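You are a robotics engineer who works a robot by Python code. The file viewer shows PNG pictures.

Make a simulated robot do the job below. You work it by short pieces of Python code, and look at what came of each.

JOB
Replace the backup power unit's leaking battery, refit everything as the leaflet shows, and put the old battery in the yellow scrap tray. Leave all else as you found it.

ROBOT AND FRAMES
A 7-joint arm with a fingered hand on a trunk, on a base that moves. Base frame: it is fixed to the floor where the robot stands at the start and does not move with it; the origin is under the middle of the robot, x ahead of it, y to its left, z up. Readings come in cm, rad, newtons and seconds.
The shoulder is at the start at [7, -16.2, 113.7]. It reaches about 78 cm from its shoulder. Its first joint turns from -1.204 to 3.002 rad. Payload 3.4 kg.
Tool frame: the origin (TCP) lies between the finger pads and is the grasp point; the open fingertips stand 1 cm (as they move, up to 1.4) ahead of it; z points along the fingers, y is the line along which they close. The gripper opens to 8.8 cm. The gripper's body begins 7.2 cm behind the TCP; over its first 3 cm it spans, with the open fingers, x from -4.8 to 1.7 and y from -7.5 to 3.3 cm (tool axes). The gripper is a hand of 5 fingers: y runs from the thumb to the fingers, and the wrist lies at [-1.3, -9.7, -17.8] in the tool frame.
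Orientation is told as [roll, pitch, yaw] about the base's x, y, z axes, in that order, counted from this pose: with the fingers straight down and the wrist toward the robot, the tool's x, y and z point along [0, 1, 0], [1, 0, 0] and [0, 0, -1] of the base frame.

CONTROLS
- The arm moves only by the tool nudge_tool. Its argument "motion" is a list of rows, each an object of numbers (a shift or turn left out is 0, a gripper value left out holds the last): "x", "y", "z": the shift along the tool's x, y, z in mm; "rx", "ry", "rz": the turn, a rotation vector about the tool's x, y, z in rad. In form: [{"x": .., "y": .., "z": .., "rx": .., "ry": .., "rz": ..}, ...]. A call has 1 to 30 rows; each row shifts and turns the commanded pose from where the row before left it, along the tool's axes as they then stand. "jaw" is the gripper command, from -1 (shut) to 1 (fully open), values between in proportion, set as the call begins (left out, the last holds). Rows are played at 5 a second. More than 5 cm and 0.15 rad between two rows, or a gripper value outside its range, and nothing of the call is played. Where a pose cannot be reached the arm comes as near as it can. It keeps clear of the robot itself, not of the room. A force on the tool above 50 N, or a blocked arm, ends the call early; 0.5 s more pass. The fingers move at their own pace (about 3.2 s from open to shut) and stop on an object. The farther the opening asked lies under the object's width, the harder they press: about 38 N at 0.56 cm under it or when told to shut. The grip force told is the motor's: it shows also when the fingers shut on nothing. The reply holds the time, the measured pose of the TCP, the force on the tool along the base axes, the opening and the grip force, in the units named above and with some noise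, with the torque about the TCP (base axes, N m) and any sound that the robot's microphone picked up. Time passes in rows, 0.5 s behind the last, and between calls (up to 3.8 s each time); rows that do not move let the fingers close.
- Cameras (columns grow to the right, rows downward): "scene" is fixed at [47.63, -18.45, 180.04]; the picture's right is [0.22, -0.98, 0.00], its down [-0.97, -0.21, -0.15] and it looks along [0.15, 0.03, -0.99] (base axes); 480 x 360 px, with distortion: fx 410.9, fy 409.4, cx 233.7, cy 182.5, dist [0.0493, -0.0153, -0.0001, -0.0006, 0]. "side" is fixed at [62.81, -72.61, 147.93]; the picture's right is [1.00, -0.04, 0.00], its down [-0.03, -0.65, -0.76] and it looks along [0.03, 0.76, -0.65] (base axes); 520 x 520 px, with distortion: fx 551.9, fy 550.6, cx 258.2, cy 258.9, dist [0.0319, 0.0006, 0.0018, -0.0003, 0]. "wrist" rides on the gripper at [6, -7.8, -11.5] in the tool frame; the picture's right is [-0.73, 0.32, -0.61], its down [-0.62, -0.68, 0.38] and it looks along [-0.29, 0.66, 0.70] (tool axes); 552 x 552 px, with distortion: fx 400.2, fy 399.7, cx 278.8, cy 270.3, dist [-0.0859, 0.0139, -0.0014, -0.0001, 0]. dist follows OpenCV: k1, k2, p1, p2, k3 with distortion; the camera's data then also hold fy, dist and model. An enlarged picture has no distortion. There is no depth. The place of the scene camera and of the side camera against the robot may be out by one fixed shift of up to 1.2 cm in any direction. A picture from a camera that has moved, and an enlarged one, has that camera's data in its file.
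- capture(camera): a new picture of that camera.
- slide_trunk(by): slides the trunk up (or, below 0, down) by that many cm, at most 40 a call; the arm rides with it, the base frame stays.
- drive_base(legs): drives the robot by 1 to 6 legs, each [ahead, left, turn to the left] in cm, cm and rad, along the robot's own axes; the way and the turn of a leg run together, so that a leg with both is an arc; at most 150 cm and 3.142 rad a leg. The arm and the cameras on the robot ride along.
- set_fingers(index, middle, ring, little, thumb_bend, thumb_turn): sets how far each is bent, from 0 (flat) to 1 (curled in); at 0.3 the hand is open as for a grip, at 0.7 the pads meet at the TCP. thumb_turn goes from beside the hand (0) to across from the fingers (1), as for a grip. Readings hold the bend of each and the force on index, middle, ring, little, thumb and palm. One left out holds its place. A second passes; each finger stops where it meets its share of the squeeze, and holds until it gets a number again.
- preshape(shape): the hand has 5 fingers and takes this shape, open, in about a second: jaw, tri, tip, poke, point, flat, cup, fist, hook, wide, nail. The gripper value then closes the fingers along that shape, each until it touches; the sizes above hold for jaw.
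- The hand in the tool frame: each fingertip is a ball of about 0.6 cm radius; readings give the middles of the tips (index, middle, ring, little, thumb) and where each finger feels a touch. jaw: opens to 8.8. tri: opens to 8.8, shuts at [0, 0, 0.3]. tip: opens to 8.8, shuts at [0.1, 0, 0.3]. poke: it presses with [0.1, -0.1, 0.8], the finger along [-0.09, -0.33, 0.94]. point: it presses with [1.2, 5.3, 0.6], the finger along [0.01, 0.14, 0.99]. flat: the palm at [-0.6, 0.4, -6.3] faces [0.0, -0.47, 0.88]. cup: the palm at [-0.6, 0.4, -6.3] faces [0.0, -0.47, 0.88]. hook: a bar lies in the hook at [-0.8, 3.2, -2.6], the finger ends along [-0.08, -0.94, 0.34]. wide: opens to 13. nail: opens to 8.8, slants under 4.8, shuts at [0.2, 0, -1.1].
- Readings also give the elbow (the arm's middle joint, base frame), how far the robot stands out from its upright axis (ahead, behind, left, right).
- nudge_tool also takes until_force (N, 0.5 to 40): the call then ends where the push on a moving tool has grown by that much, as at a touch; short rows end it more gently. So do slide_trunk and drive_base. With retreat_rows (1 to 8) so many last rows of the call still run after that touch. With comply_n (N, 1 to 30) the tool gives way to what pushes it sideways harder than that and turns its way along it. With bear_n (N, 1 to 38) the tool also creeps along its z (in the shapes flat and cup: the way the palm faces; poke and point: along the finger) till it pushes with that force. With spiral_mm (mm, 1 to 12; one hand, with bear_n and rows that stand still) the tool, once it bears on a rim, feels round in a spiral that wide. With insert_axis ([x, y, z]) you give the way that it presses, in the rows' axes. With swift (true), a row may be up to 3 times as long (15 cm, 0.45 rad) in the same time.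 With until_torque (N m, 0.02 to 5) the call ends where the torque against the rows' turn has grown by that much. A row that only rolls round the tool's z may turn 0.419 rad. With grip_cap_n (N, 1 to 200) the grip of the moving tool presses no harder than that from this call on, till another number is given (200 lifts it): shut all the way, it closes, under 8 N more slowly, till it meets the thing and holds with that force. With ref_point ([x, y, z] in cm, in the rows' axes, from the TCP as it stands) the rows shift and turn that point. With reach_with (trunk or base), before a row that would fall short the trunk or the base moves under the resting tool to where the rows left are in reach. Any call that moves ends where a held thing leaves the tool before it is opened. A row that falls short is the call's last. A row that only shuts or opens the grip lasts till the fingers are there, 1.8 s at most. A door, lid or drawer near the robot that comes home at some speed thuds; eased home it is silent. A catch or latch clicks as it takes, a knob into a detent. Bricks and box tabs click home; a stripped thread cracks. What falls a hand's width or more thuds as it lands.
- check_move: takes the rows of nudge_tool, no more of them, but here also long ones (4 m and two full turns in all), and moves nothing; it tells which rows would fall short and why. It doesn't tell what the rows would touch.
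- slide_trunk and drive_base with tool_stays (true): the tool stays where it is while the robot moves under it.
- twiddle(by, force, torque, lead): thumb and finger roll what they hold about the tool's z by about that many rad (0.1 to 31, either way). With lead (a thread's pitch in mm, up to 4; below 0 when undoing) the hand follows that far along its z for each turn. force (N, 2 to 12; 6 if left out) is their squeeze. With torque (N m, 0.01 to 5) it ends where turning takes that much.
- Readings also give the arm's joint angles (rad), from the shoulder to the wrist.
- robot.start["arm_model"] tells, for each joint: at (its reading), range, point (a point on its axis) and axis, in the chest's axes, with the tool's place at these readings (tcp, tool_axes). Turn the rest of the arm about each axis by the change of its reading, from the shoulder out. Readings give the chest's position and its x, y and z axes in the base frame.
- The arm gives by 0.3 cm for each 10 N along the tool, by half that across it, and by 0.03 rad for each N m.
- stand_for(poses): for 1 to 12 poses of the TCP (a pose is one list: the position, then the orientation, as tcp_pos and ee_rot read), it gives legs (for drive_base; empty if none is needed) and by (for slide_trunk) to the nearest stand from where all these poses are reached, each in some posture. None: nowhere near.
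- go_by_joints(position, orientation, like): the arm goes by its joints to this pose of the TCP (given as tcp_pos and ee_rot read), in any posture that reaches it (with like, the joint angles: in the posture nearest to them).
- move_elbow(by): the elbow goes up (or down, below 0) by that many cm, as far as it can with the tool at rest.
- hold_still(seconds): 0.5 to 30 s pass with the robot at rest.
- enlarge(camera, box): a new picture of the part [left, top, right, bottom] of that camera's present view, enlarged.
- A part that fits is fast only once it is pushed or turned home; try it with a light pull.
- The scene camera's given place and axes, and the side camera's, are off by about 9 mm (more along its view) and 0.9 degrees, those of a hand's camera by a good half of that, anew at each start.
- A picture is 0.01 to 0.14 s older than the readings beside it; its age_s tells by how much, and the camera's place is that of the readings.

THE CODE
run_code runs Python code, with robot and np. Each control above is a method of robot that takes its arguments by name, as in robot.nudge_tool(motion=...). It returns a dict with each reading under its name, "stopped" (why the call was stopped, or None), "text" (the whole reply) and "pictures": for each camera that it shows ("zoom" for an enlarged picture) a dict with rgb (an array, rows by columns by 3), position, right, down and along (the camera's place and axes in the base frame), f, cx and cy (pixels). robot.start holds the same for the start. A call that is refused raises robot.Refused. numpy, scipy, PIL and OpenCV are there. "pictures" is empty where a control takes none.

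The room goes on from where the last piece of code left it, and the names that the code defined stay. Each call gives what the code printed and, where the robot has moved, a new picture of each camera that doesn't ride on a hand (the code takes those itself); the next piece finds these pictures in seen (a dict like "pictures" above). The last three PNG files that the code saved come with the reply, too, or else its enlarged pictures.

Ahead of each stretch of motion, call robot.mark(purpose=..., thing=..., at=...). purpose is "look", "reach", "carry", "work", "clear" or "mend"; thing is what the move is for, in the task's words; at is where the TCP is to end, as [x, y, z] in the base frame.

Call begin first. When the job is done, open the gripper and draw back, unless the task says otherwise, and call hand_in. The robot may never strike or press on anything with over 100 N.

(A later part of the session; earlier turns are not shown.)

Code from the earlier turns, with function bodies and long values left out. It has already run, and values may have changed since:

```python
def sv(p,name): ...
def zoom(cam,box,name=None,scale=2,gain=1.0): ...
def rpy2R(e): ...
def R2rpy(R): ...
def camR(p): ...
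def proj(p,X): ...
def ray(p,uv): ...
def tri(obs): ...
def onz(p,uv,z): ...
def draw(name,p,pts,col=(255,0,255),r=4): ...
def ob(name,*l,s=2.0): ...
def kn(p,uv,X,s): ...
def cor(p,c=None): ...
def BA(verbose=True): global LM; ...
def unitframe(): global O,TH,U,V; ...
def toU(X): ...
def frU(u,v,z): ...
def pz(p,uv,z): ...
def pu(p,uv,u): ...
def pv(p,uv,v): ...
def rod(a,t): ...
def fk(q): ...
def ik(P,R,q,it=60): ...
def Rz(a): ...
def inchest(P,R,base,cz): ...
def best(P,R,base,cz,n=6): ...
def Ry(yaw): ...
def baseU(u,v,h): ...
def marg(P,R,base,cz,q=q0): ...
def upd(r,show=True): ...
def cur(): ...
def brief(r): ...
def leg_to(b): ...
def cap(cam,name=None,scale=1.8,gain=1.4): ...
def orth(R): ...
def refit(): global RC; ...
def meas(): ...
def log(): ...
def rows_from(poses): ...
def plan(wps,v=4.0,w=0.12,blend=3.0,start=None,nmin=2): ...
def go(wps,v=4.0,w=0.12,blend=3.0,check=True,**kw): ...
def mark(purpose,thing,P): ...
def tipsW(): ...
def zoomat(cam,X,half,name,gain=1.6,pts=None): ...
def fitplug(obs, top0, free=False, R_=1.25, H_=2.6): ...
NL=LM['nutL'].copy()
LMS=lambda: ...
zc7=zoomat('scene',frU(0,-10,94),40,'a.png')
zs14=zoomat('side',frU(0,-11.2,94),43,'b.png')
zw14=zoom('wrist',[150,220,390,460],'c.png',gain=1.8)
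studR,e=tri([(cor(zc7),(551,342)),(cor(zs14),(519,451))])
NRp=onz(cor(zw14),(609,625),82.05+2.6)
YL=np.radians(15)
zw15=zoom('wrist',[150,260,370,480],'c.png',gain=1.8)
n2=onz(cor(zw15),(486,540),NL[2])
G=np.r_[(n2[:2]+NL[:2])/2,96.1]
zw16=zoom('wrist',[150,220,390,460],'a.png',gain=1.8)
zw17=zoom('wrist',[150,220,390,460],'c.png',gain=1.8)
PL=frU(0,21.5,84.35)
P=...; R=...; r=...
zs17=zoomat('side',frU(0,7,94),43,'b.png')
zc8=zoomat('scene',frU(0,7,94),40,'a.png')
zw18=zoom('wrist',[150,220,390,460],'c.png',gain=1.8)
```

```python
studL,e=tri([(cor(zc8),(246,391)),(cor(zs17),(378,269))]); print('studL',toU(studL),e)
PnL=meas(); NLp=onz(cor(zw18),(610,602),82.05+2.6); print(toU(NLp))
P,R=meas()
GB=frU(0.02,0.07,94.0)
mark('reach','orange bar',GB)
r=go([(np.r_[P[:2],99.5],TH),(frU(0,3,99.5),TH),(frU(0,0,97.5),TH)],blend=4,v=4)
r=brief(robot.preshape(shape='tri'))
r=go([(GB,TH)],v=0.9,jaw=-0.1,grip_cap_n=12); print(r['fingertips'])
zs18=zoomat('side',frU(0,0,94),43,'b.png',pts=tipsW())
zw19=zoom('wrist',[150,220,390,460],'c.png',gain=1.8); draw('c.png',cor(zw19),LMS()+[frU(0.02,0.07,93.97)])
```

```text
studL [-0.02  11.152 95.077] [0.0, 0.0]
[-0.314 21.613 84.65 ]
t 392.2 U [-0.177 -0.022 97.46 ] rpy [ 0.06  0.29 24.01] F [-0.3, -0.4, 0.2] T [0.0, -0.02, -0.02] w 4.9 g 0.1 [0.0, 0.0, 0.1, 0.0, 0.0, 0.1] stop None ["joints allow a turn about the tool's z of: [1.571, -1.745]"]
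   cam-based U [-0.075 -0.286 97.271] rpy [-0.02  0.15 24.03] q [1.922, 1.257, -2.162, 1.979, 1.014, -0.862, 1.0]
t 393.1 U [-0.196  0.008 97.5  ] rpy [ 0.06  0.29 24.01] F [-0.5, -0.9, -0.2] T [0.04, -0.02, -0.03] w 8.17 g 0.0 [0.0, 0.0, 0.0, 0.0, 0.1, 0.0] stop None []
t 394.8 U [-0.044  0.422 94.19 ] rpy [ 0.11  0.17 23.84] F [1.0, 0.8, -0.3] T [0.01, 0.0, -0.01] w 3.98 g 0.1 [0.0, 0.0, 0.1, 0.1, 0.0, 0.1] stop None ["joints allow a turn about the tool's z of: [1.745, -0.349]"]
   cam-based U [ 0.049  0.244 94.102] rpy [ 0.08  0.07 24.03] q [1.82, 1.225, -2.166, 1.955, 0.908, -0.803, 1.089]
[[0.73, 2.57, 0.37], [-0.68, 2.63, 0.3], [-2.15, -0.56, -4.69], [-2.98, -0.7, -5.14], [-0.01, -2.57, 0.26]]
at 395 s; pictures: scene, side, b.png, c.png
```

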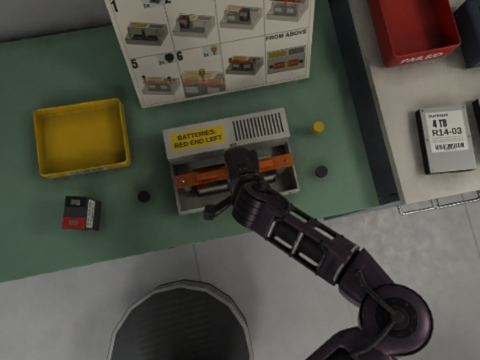

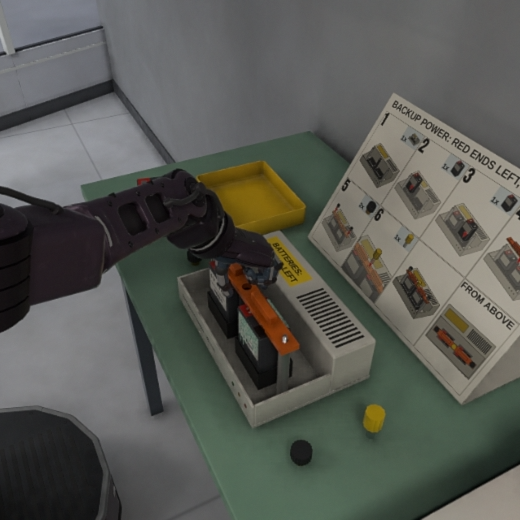

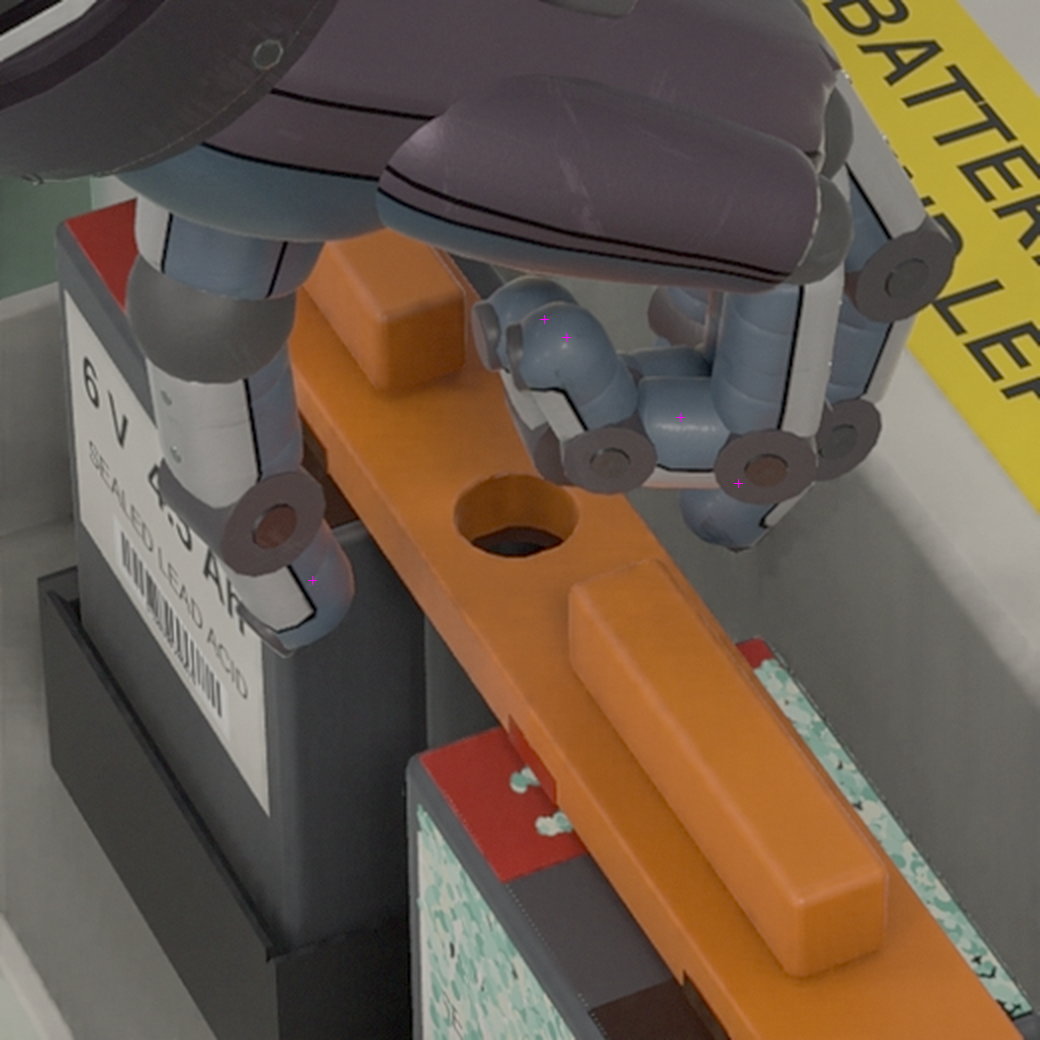

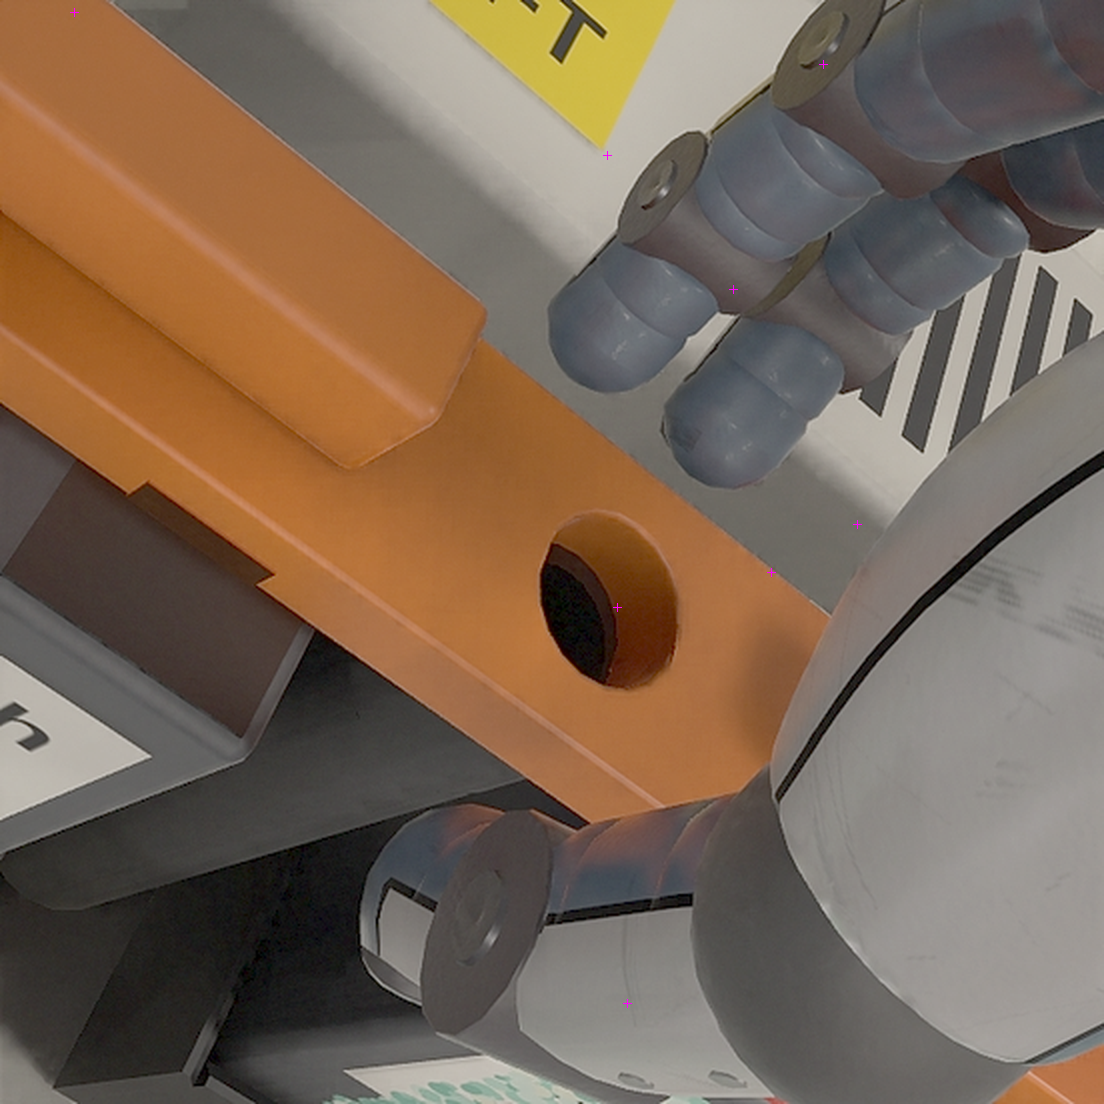

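```python
r=brief(robot.nudge_tool(motion=[{'z':1.0,'x':-0.5},{},{},{},{},{}],jaw=-1)); log(); print(r['fingertips'])
Gb=meas()
zw20=zoom('wrist',[150,220,390,460],'a.png',gain=1.8)
PBAR=frU(10.0,0.1,94.0-93.16+90.42)
if r['grip_force']>8 and r['width']>1.2:
    mark('carry','orange bar',PBAR)
    r=brief(robot.nudge_tool(motion=[{'z':-2},{'z':-3}]+[{'z':-4}]*6,until_force=6)); log(); print(r['fingertips'])
zs19=zoomat('side',frU(0,0,95),85,'b.png')
zw21=zoom('wrist',[150,220,390,460],'c.png',gain=1.8)
```

```text
t 396.4 U [-0.147  0.436 94.08 ] rpy [ 0.17  0.11 23.84] F [1.8, 0.9, 0.5] T [0.03, 0.01, -0.02] w 2.14 g 12.2 [5.9, 5.3, 0.0, 0.0, 10.0, 0.1] stop None ['mean force: [1.02, 0.3, 0.08]', 'touch: [[0.78, 1.24, 0.38], [-0.72, 1.21, 0.3], -, -, [-0.02, -1.28, 0.16]]', "joints allow a turn about the tool's z of: [1.745, -0.349]"]
   cam-based U [-0.01   0.165 93.915] rpy [ 0.15  0.14 23.95] q [1.817, 1.225, -2.166, 1.955, 0.901, -0.801, 1.094]
[[0.83, 1.68, 0.43], [-0.68, 1.59, 0.35], [-2.15, -0.56, -5.06], [-2.94, -0.61, -5.56], [0.03, -1.76, 0.11]]
t 398.4 U [-0.112  0.124 96.94 ] rpy [ 0.17  0.11 23.84] F [1.4, -0.4, -0.7] T [-0.01, 0.01, 0.02] w 2.09 g 12.4 [5.6, 5.2, 0.0, 0.0, 10.8, 0.1] stop None ['touch: [[0.86, 1.32, 0.39], [-0.65, 1.33, 0.3], -, -, [-0.01, -1.34, 0.15]]', "joints allow a turn about the tool's z of: [1.571, -1.92]"]
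   cam-based U [-0.029  0.016 96.921] rpy [ 0.09  0.14 23.93] q [1.883, 1.251, -2.136, 1.977, 0.995, -0.864, 1.016]
[[0.83, 1.68, 0.43], [-0.68, 1.59, 0.35], [-2.2, -0.41, -5.47], [-3.04, -0.41, -5.92], [0.03, -1.76, 0.11]]
at 398 s; pictures: scene, side, a.png, b.png, c.png
```

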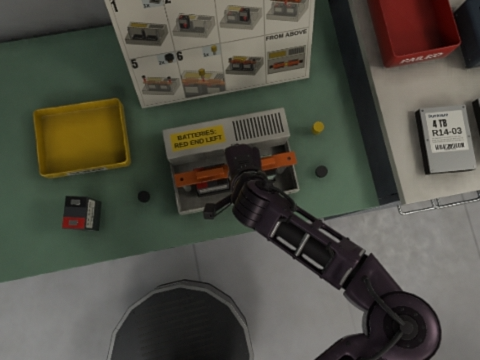

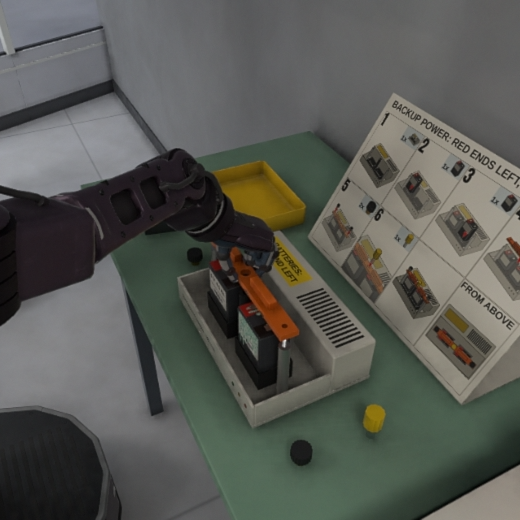

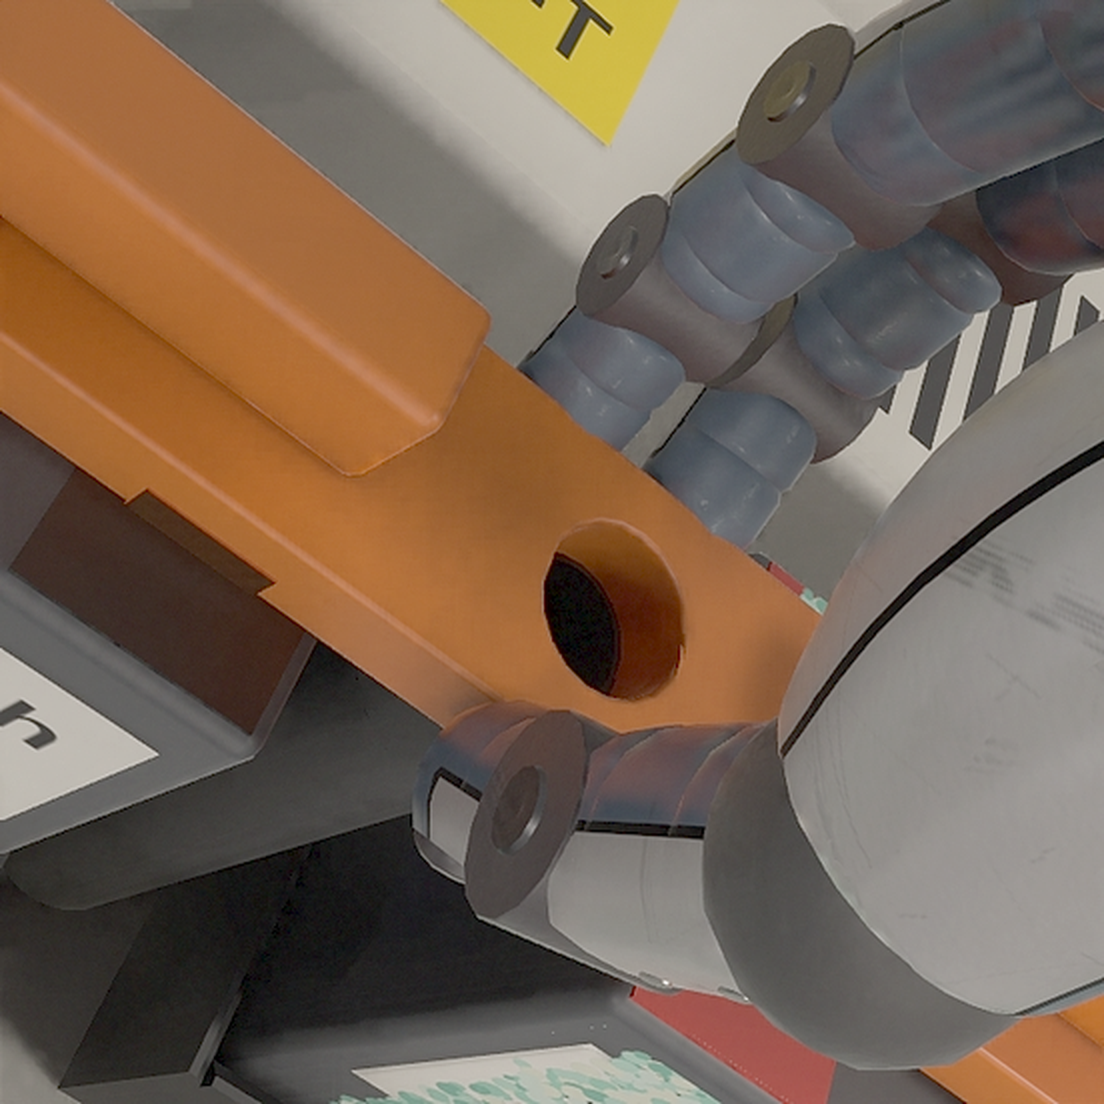

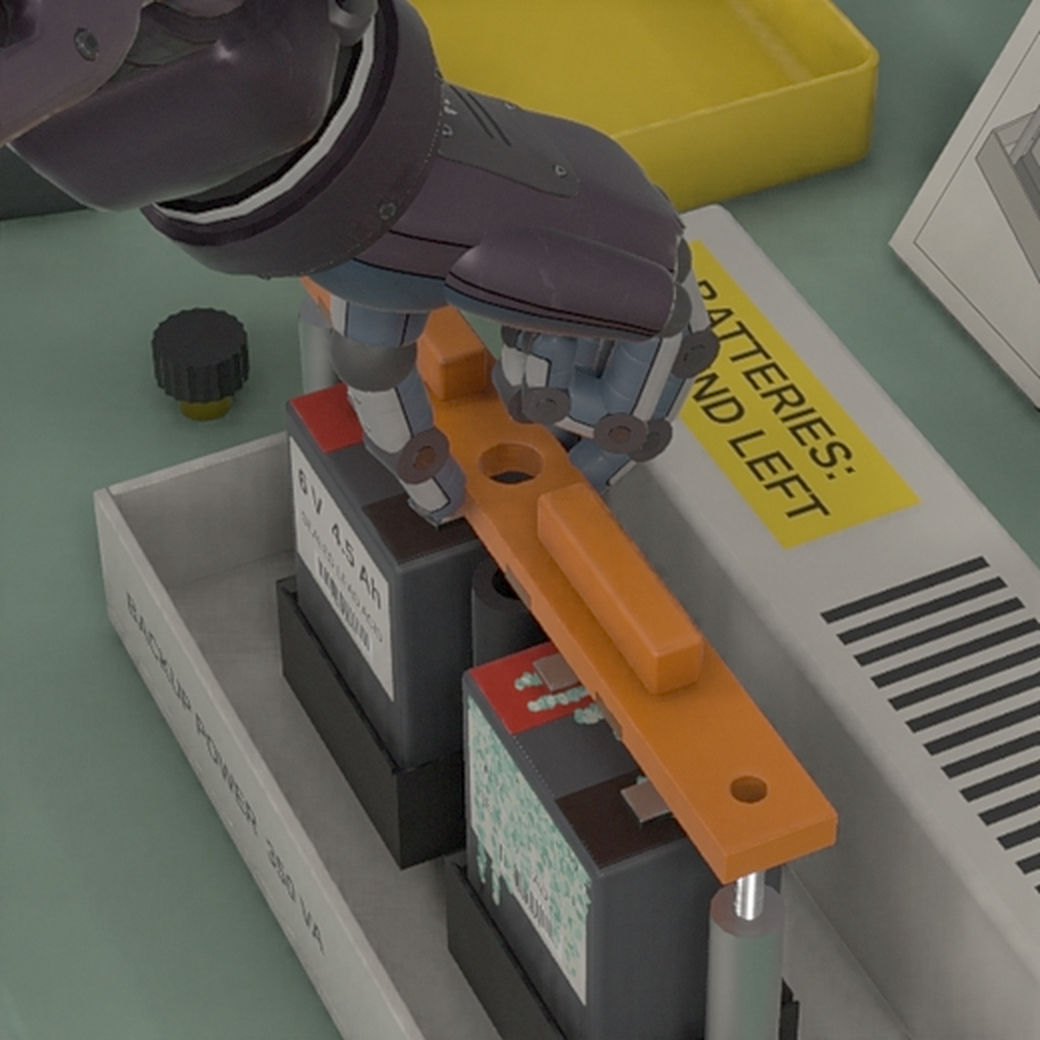

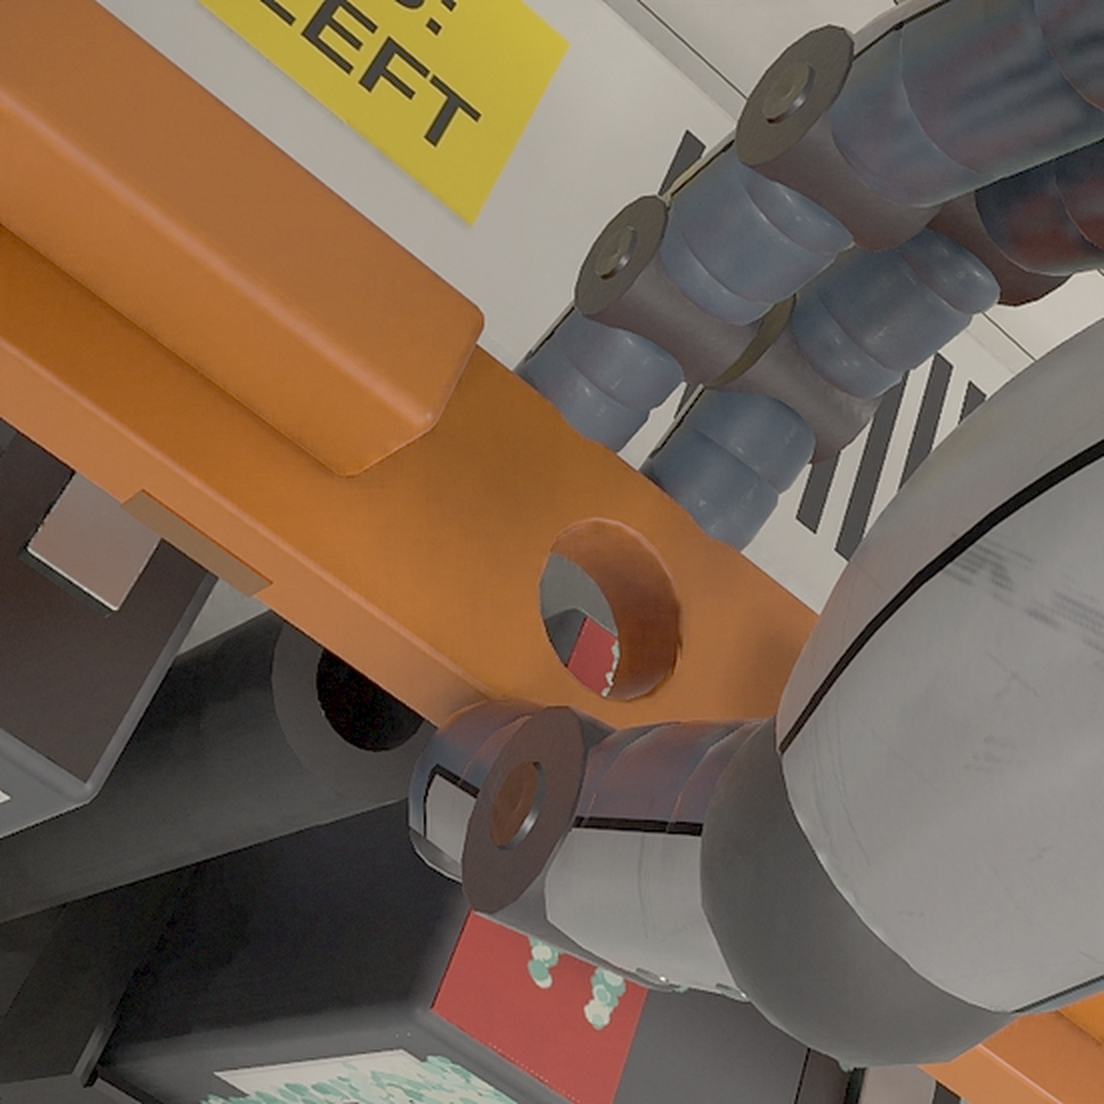

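```python
PBAR=frU(9.7,0.1,91.3)
r=go([(frU(9.7,0.1,97),TH),(PBAR+[0,0,0.9],TH)],blend=3,v=2.2)
r=brief(robot.nudge_tool(motion=[{'z':3},{'z':2},{'z':1.5}]+[{'z':0.8}]*9,until_force=2.5)); log(); print(r['fingertips'])
zs19=zoomat('side',frU(9.7,0,92),85,'b.png')
zw22=zoom('wrist',[150,220,390,460],'c.png',gain=1.8)
```

```text
t 400.7 U [ 9.649  0.385 92.22 ] rpy [ 0.06 -0.17 24.47] F [0.8, 0.3, -0.5] T [-0.01, 0.02, 0.0] w 2.09 g 12.1 [5.5, 5.3, 0.0, 0.1, 10.7, 0.1] stop None ['touch: [[0.84, 1.3, 0.49], [-0.7, 1.27, 0.3], -, -, [-0.01, -1.32, 0.2]]', "joints allow a turn about the tool's z of: [1.745, -0.175]"]
   cam-based U [ 9.757  0.278 92.21 ] rpy [-0.03 -0.13 24.53] q [1.679, 0.939, -2.107, 1.471, 1.148, -0.621, 0.878]
t 402.6 U [ 9.863  0.618 91.51 ] rpy [ 0.06 -0.29 24.47] F [-1.1, -0.3, 0.3] T [0.05, -0.01, -0.01] w 2.02 g 12.2 [7.2, 5.2, 0.0, 0.0, 11.1, 0.0] stop stopped in row 7: the force on the tool changed by as much as was asked; the commanded pose now lies on the row's line, as far along as the tool got ['touch: [[0.86, 1.36, 0.53], [-0.71, 1.35, 0.38], -, -, [0.07, -1.37, 0.26]]', "joints allow a turn about the tool's z of: [1.745, -0.175]", "stopped in row 7: the force on the tool changed by as much as was asked; the commanded pose now lies on the row's line, as far along as the tool got"]
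   cam-based U [ 9.806  0.33  91.384] rpy [-0.02 -0.16 24.49] q [1.66, 0.935, -2.103, 1.464, 1.131, -0.611, 0.892]
[[0.83, 1.68, 0.43], [-0.68, 1.59, 0.35], [-2.2, -0.41, -5.47], [-3.04, -0.41, -5.92], [0.03, -1.76, 0.11]]
at 403 s; pictures: scene, side, b.png, c.png
```

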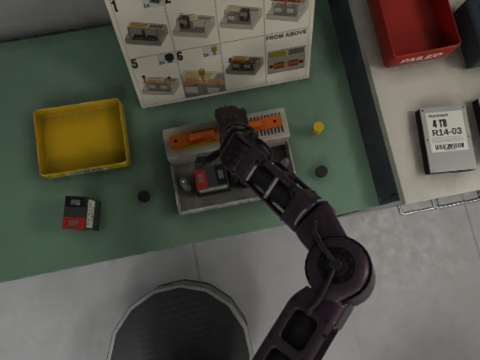

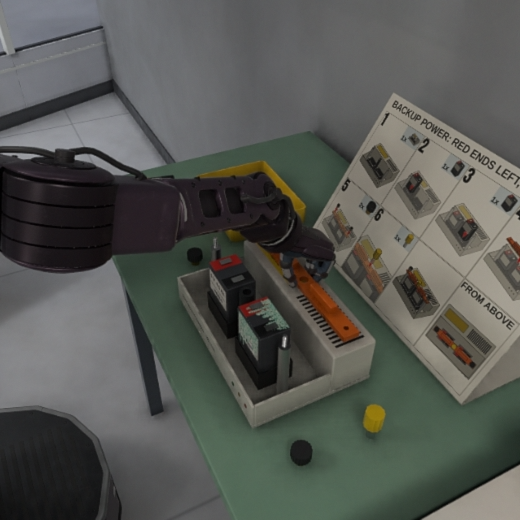

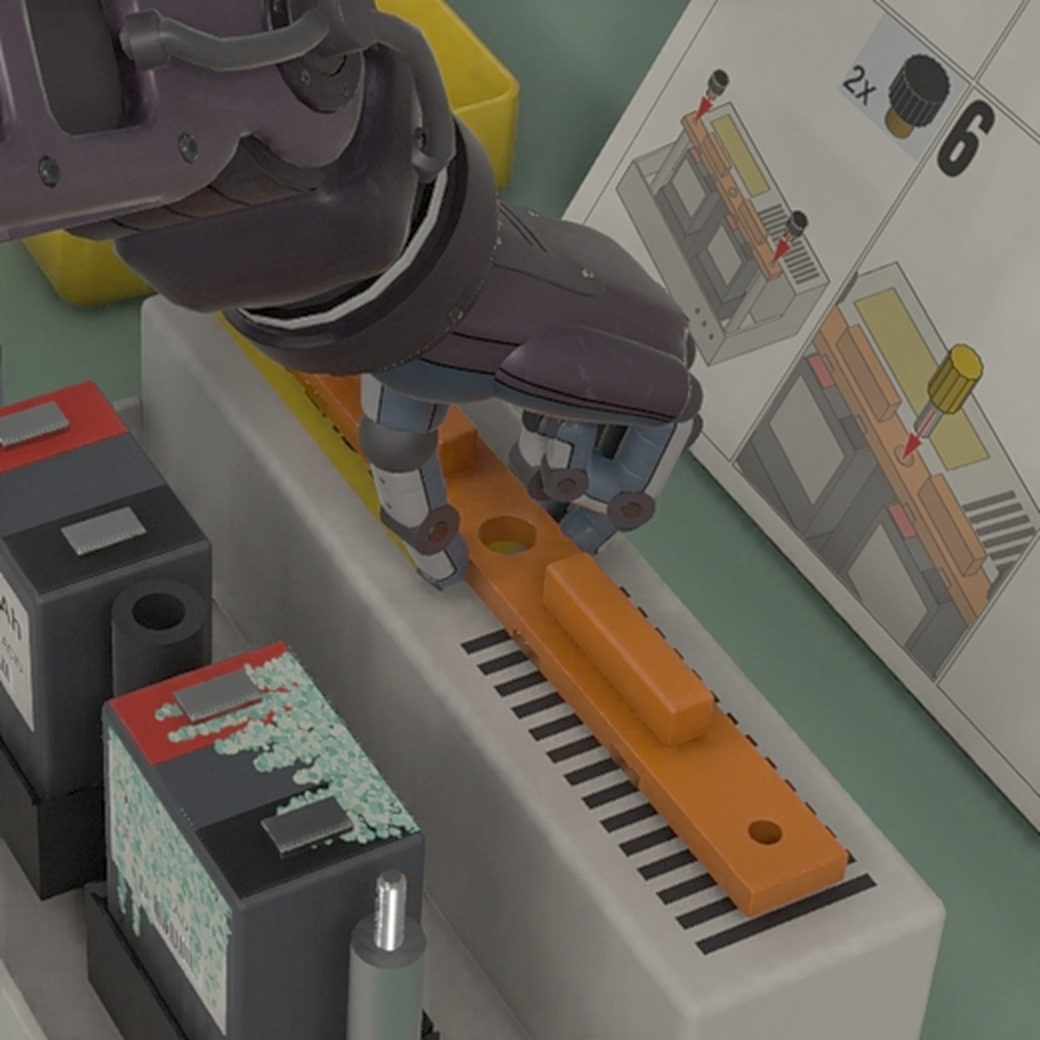

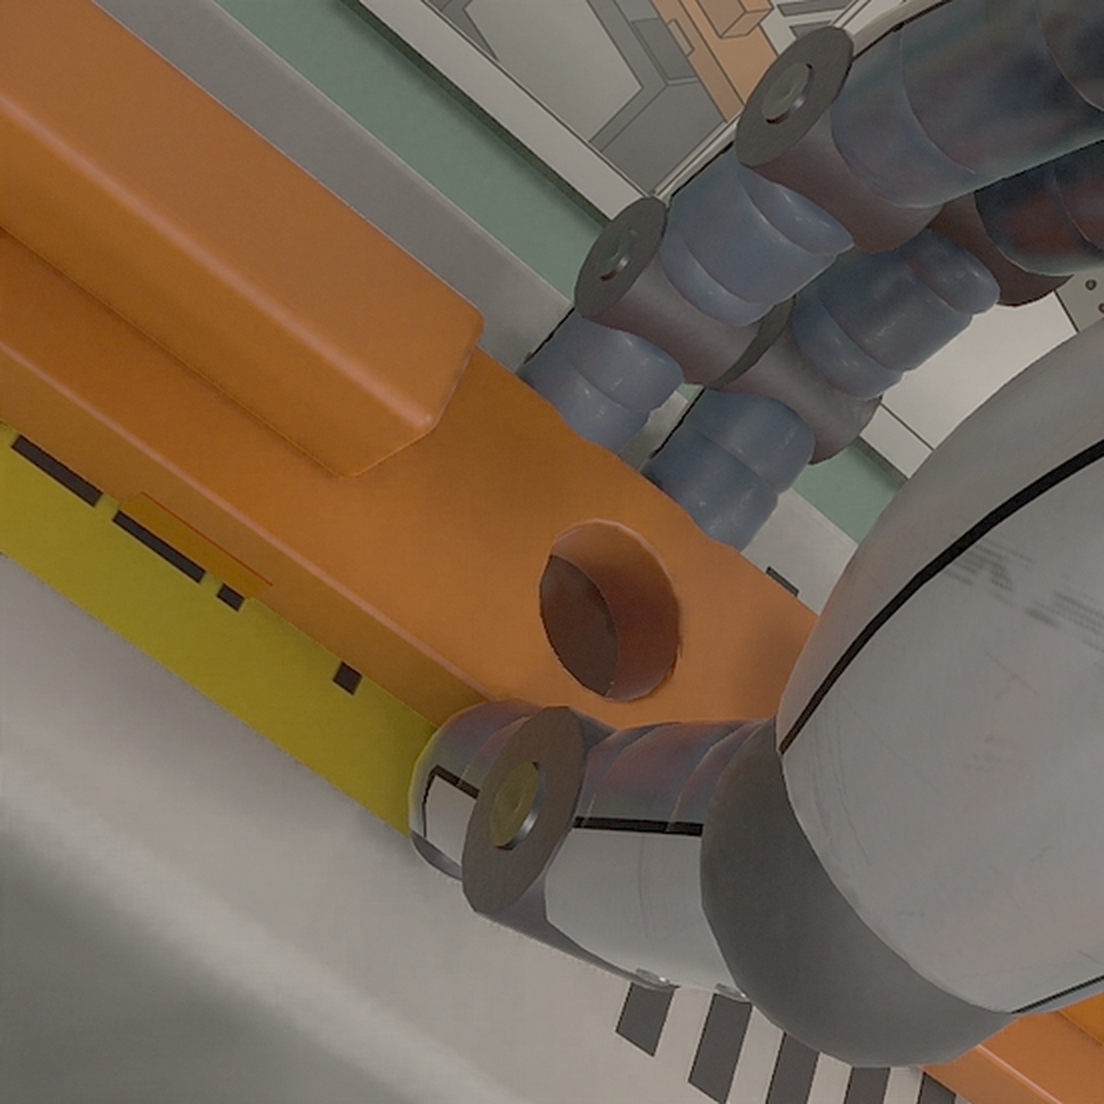

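```python
Pbar=meas(); P,R=Pbar
mark('clear','orange bar',P+[0,0,5])
r=brief(robot.nudge_tool(motion=[{}],jaw=-0.05)); log()
zw23=zoom('wrist',[150,220,390,460],'a.png',gain=1.8)
GO=frU(0,-5.3,91.65)
mark('reach','old battery',GO)
r=go([(P+[0,0,6],TH),(frU(0,-5.3,97.4),TH),(GO+[0,0,2.5],TH)],blend=2.5,v=2.5,jaw=0.55)
r=go([(GO,TH)],v=1.0,until_force=4); print(r['fingertips'])
zs20=zoomat('side',GO,60,'b.png',pts=tipsW())
zw24=zoom('wrist',[100,200,400,500],'c.png',gain=1.8); draw('c.png',cor(zw24),LMS())
```

```text
t 404.0 U [ 9.661  0.511 91.42 ] rpy [ 0.06 -0.17 24.47] F [0.2, 0.4, -0.7] T [0.0, -0.03, 0.02] w 4.27 g 0.0 [0.0, 0.1, 0.0, 0.0, 0.0, 0.0] stop None ['mean force: [0.1, -0.17, -0.23]', "joints allow a turn about the tool's z of: [1.745, -0.175]"]
   cam-based U [ 9.753  0.161 91.471] rpy [-0.02 -0.07 24.44] q [1.66, 0.937, -2.103, 1.464, 1.134, -0.611, 0.887]
t 406.5 U [ 0.044 -4.91  94.25 ] rpy [-0.06 -0.23 24.01] F [0.5, -0.4, -0.4] T [-0.03, -0.02, -0.01] w 6.84 g 0.0 [0.1, 0.0, 0.0, 0.1, 0.0, 0.0] stop None ["joints allow a turn about the tool's z of: [1.745, -0.175]"]
   cam-based U [-0.008 -5.019 94.167] rpy [ 0.   -0.12 23.99] q [1.799, 1.326, -2.128, 1.85, 1.031, -0.724, 0.843]
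t 408.4 U [-0.054 -5.25  91.79 ] rpy [-0.06 -0.23 24.01] F [0.3, 0.0, 0.4] T [0.0, 0.01, 0.01] w 6.84 g 0.0 [0.0, 0.0, 0.1, 0.0, 0.0, 0.0] stop None ["joints allow a turn about the tool's z of: [1.92, -0.175]"]
   cam-based U [-0.086 -5.406 91.665] rpy [-0.01 -0.1  23.98] q [1.726, 1.307, -2.136, 1.817, 0.965, -0.658, 0.895]
[[0.68, 4.05, 0.42], [-0.73, 4.0, 0.27], [-2.16, -0.61, -4.66], [-3.11, -0.55, -5.29], [-0.08, -4.11, 0.19]]
at 408 s; pictures: scene, side, a.png, b.png, c.png
```

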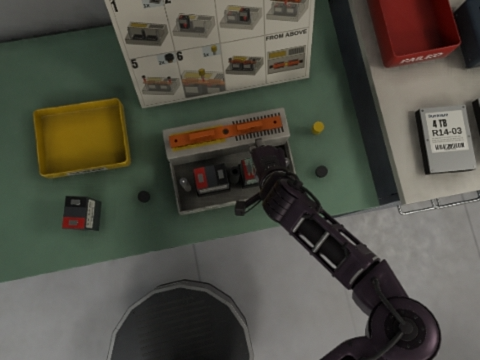

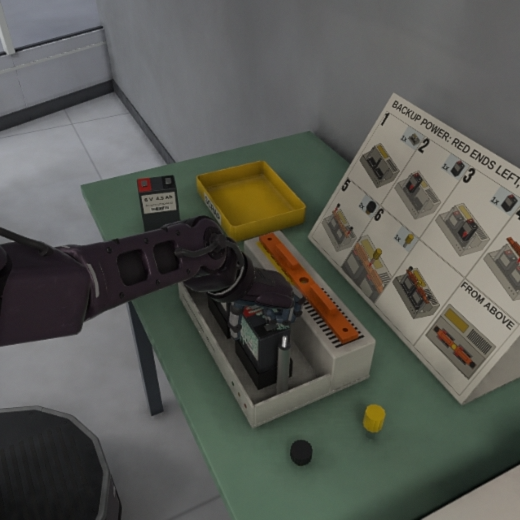

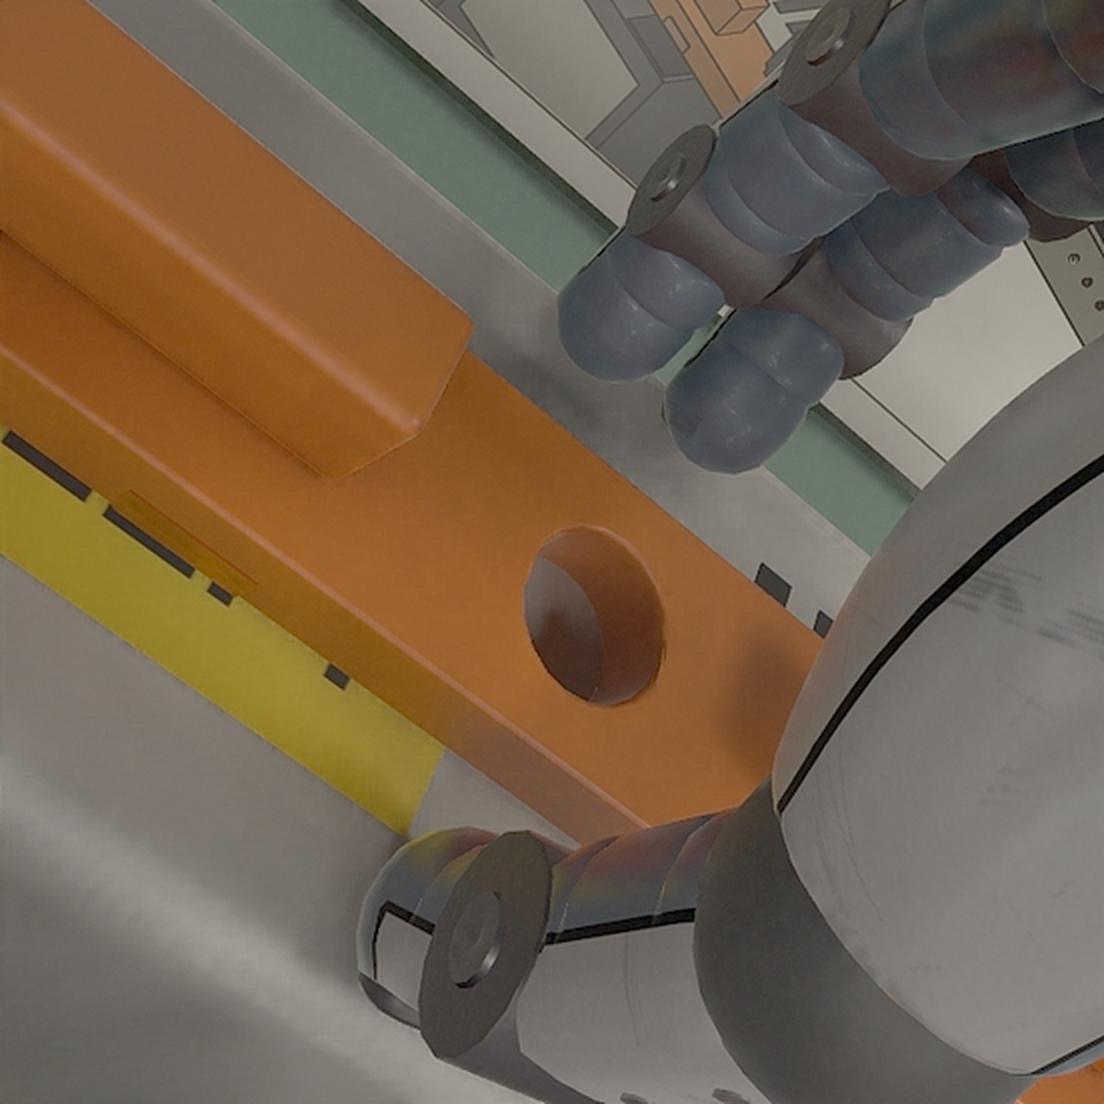

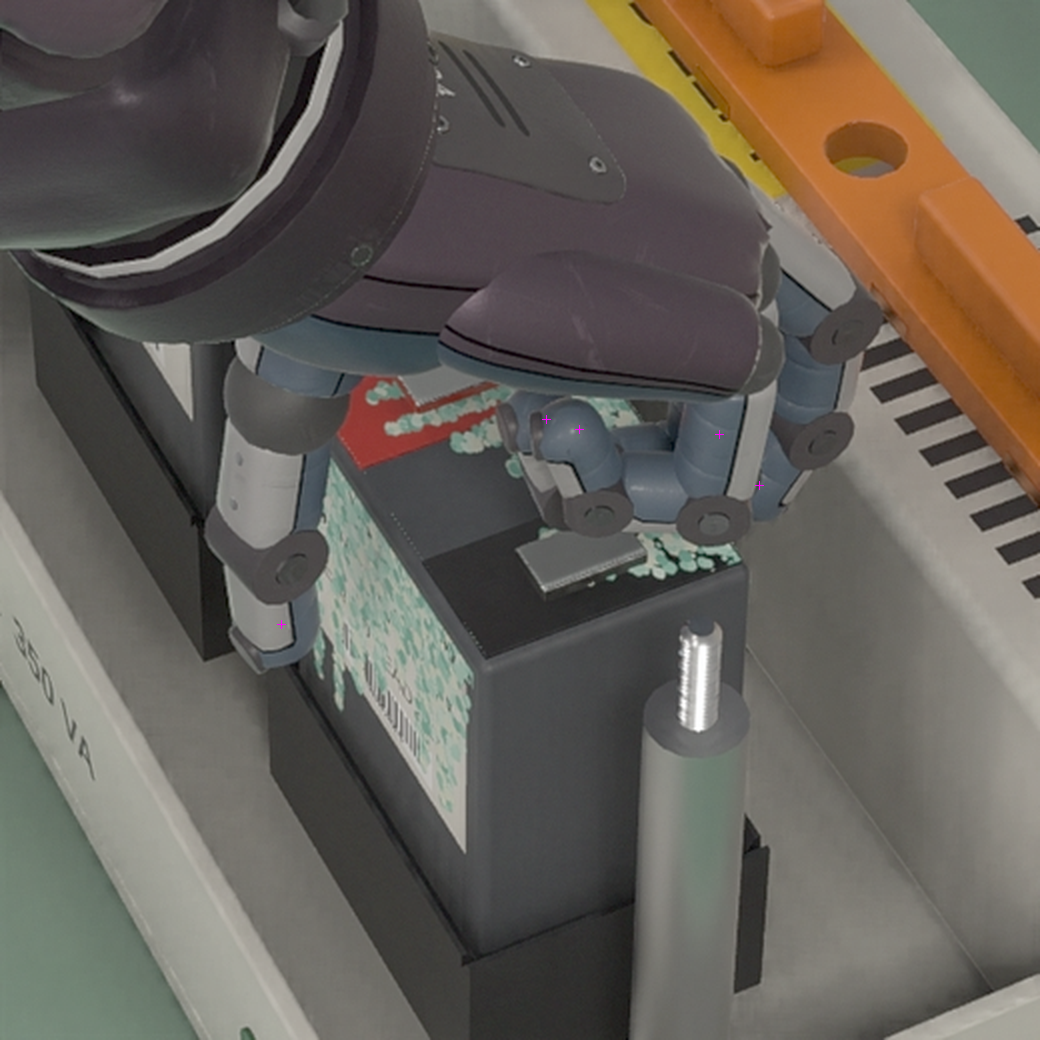

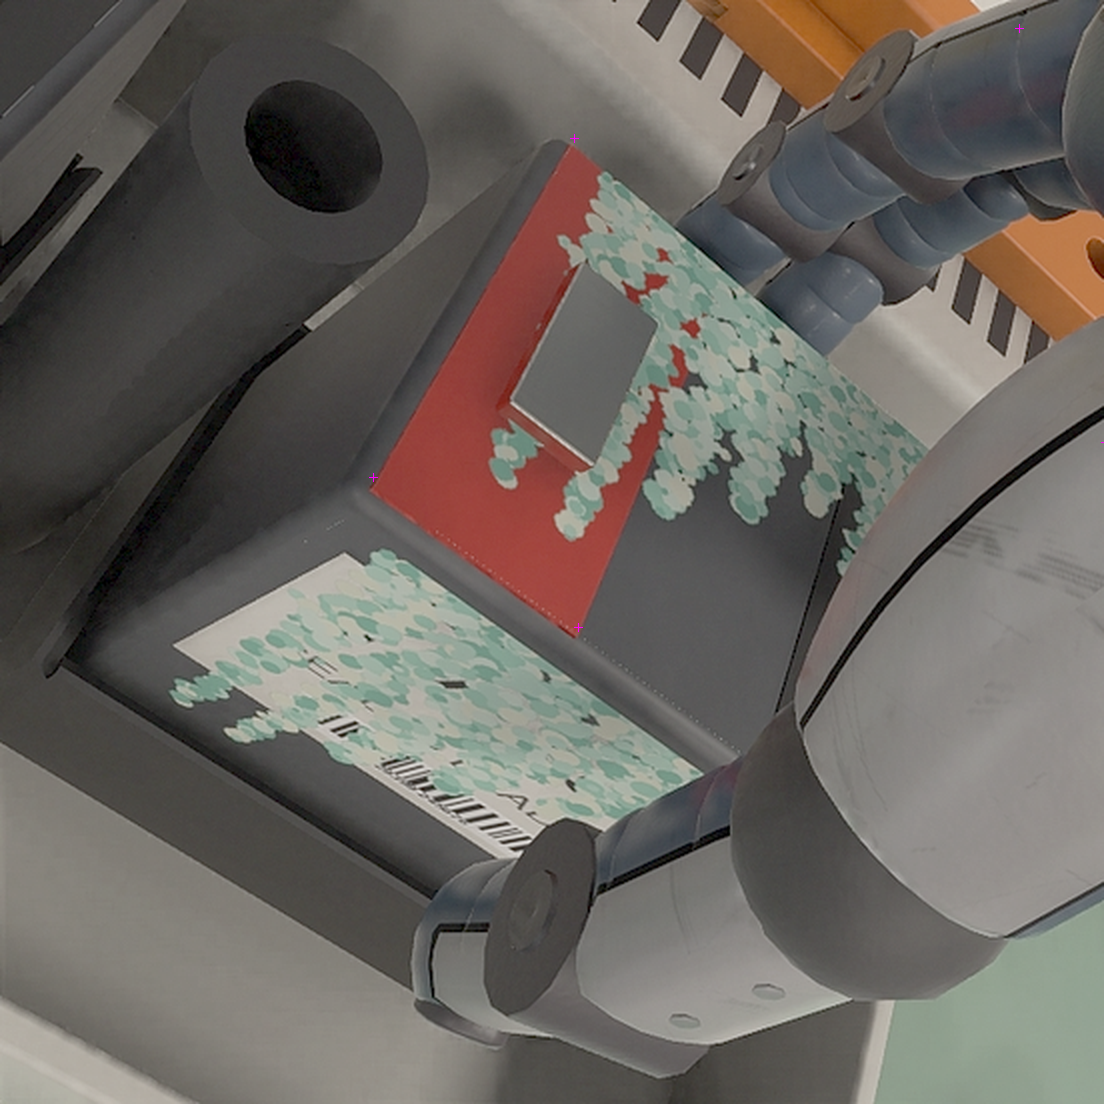

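```python
r=brief(robot.nudge_tool(motion=[{'x':0.7},{},{},{},{},{}],jaw=-1,grip_cap_n=25)); log(); print(r['fingertips'])
Gold=meas()
zw25=zoom('wrist',[100,200,400,500],'a.png',gain=1.8)
PT_=frU(16.2,32,82.05+0.3+ (91.65-82.8))
if r['grip_force']>15 and r['width']>3:
    mark('carry','old battery',PT_)
    r=brief(robot.nudge_tool(motion=[{'z':-2},{'z':-3}]+[{'z':-5}]*11,until_force=22)); log(); print(r['fingertips'])
zs21=zoomat('side',GO,70,'b.png')
zw26=zoom('wrist',[100,200,400,500],'c.png',gain=1.8)
```

```text
t 410.9 U [-0.106 -5.194 91.56 ] rpy [ 0.06 -0.23 24.01] F [1.2, 0.5, -0.5] T [0.02, 0.02, 0.0] w 3.57 g 25.2 [12.6, 12.3, 0.0, 0.1, 24.5, 0.1] stop None ['mean force: [0.64, 0.15, 0.07]', 'touch: [[0.7, 2.41, 0.42], [-0.74, 2.39, 0.26], -, -, [-0.05, -2.3, 0.12]]', "joints allow a turn about the tool's z of: [1.92, -0.175]"]
   cam-based U [ 0.124 -5.515 91.507] rpy [ 0.08 -0.19 23.93] q [1.724, 1.307, -2.135, 1.817, 0.962, -0.656, 0.899]
[[0.65, 2.78, 0.41], [-0.68, 2.73, 0.32], [-2.11, -0.52, -5.47], [-3.1, -0.63, -5.8], [0.04, -2.59, 0.22]]
t 414.1 U [-0.033 -5.204 97.66 ] rpy [-0.06 -0.17 24.01] F [0.6, -0.4, -7.8] T [0.03, 0.02, 0.01] w 3.52 g 24.9 [12.1, 11.8, 0.0, 0.0, 24.1, 0.0] stop None ['touch: [[0.66, 2.42, 0.37], [-0.62, 2.36, 0.32], -, -, [0.07, -2.36, 0.26]]', "joints allow a turn about the tool's z of: [1.571, -1.571]"]
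   cam-based U [ 0.011 -5.382 97.447] rpy [ 0.06 -0.03 23.94] q [1.848, 1.363, -2.054, 1.88, 1.124, -0.826, 0.75]
[[0.65, 2.78, 0.41], [-0.68, 2.73, 0.32], [-2.11, -0.52, -5.47], [-3.12, -0.44, -5.91], [-0.07, -2.56, 0.31]]
at 414 s; pictures: scene, side, a.png, b.png, c.png
```

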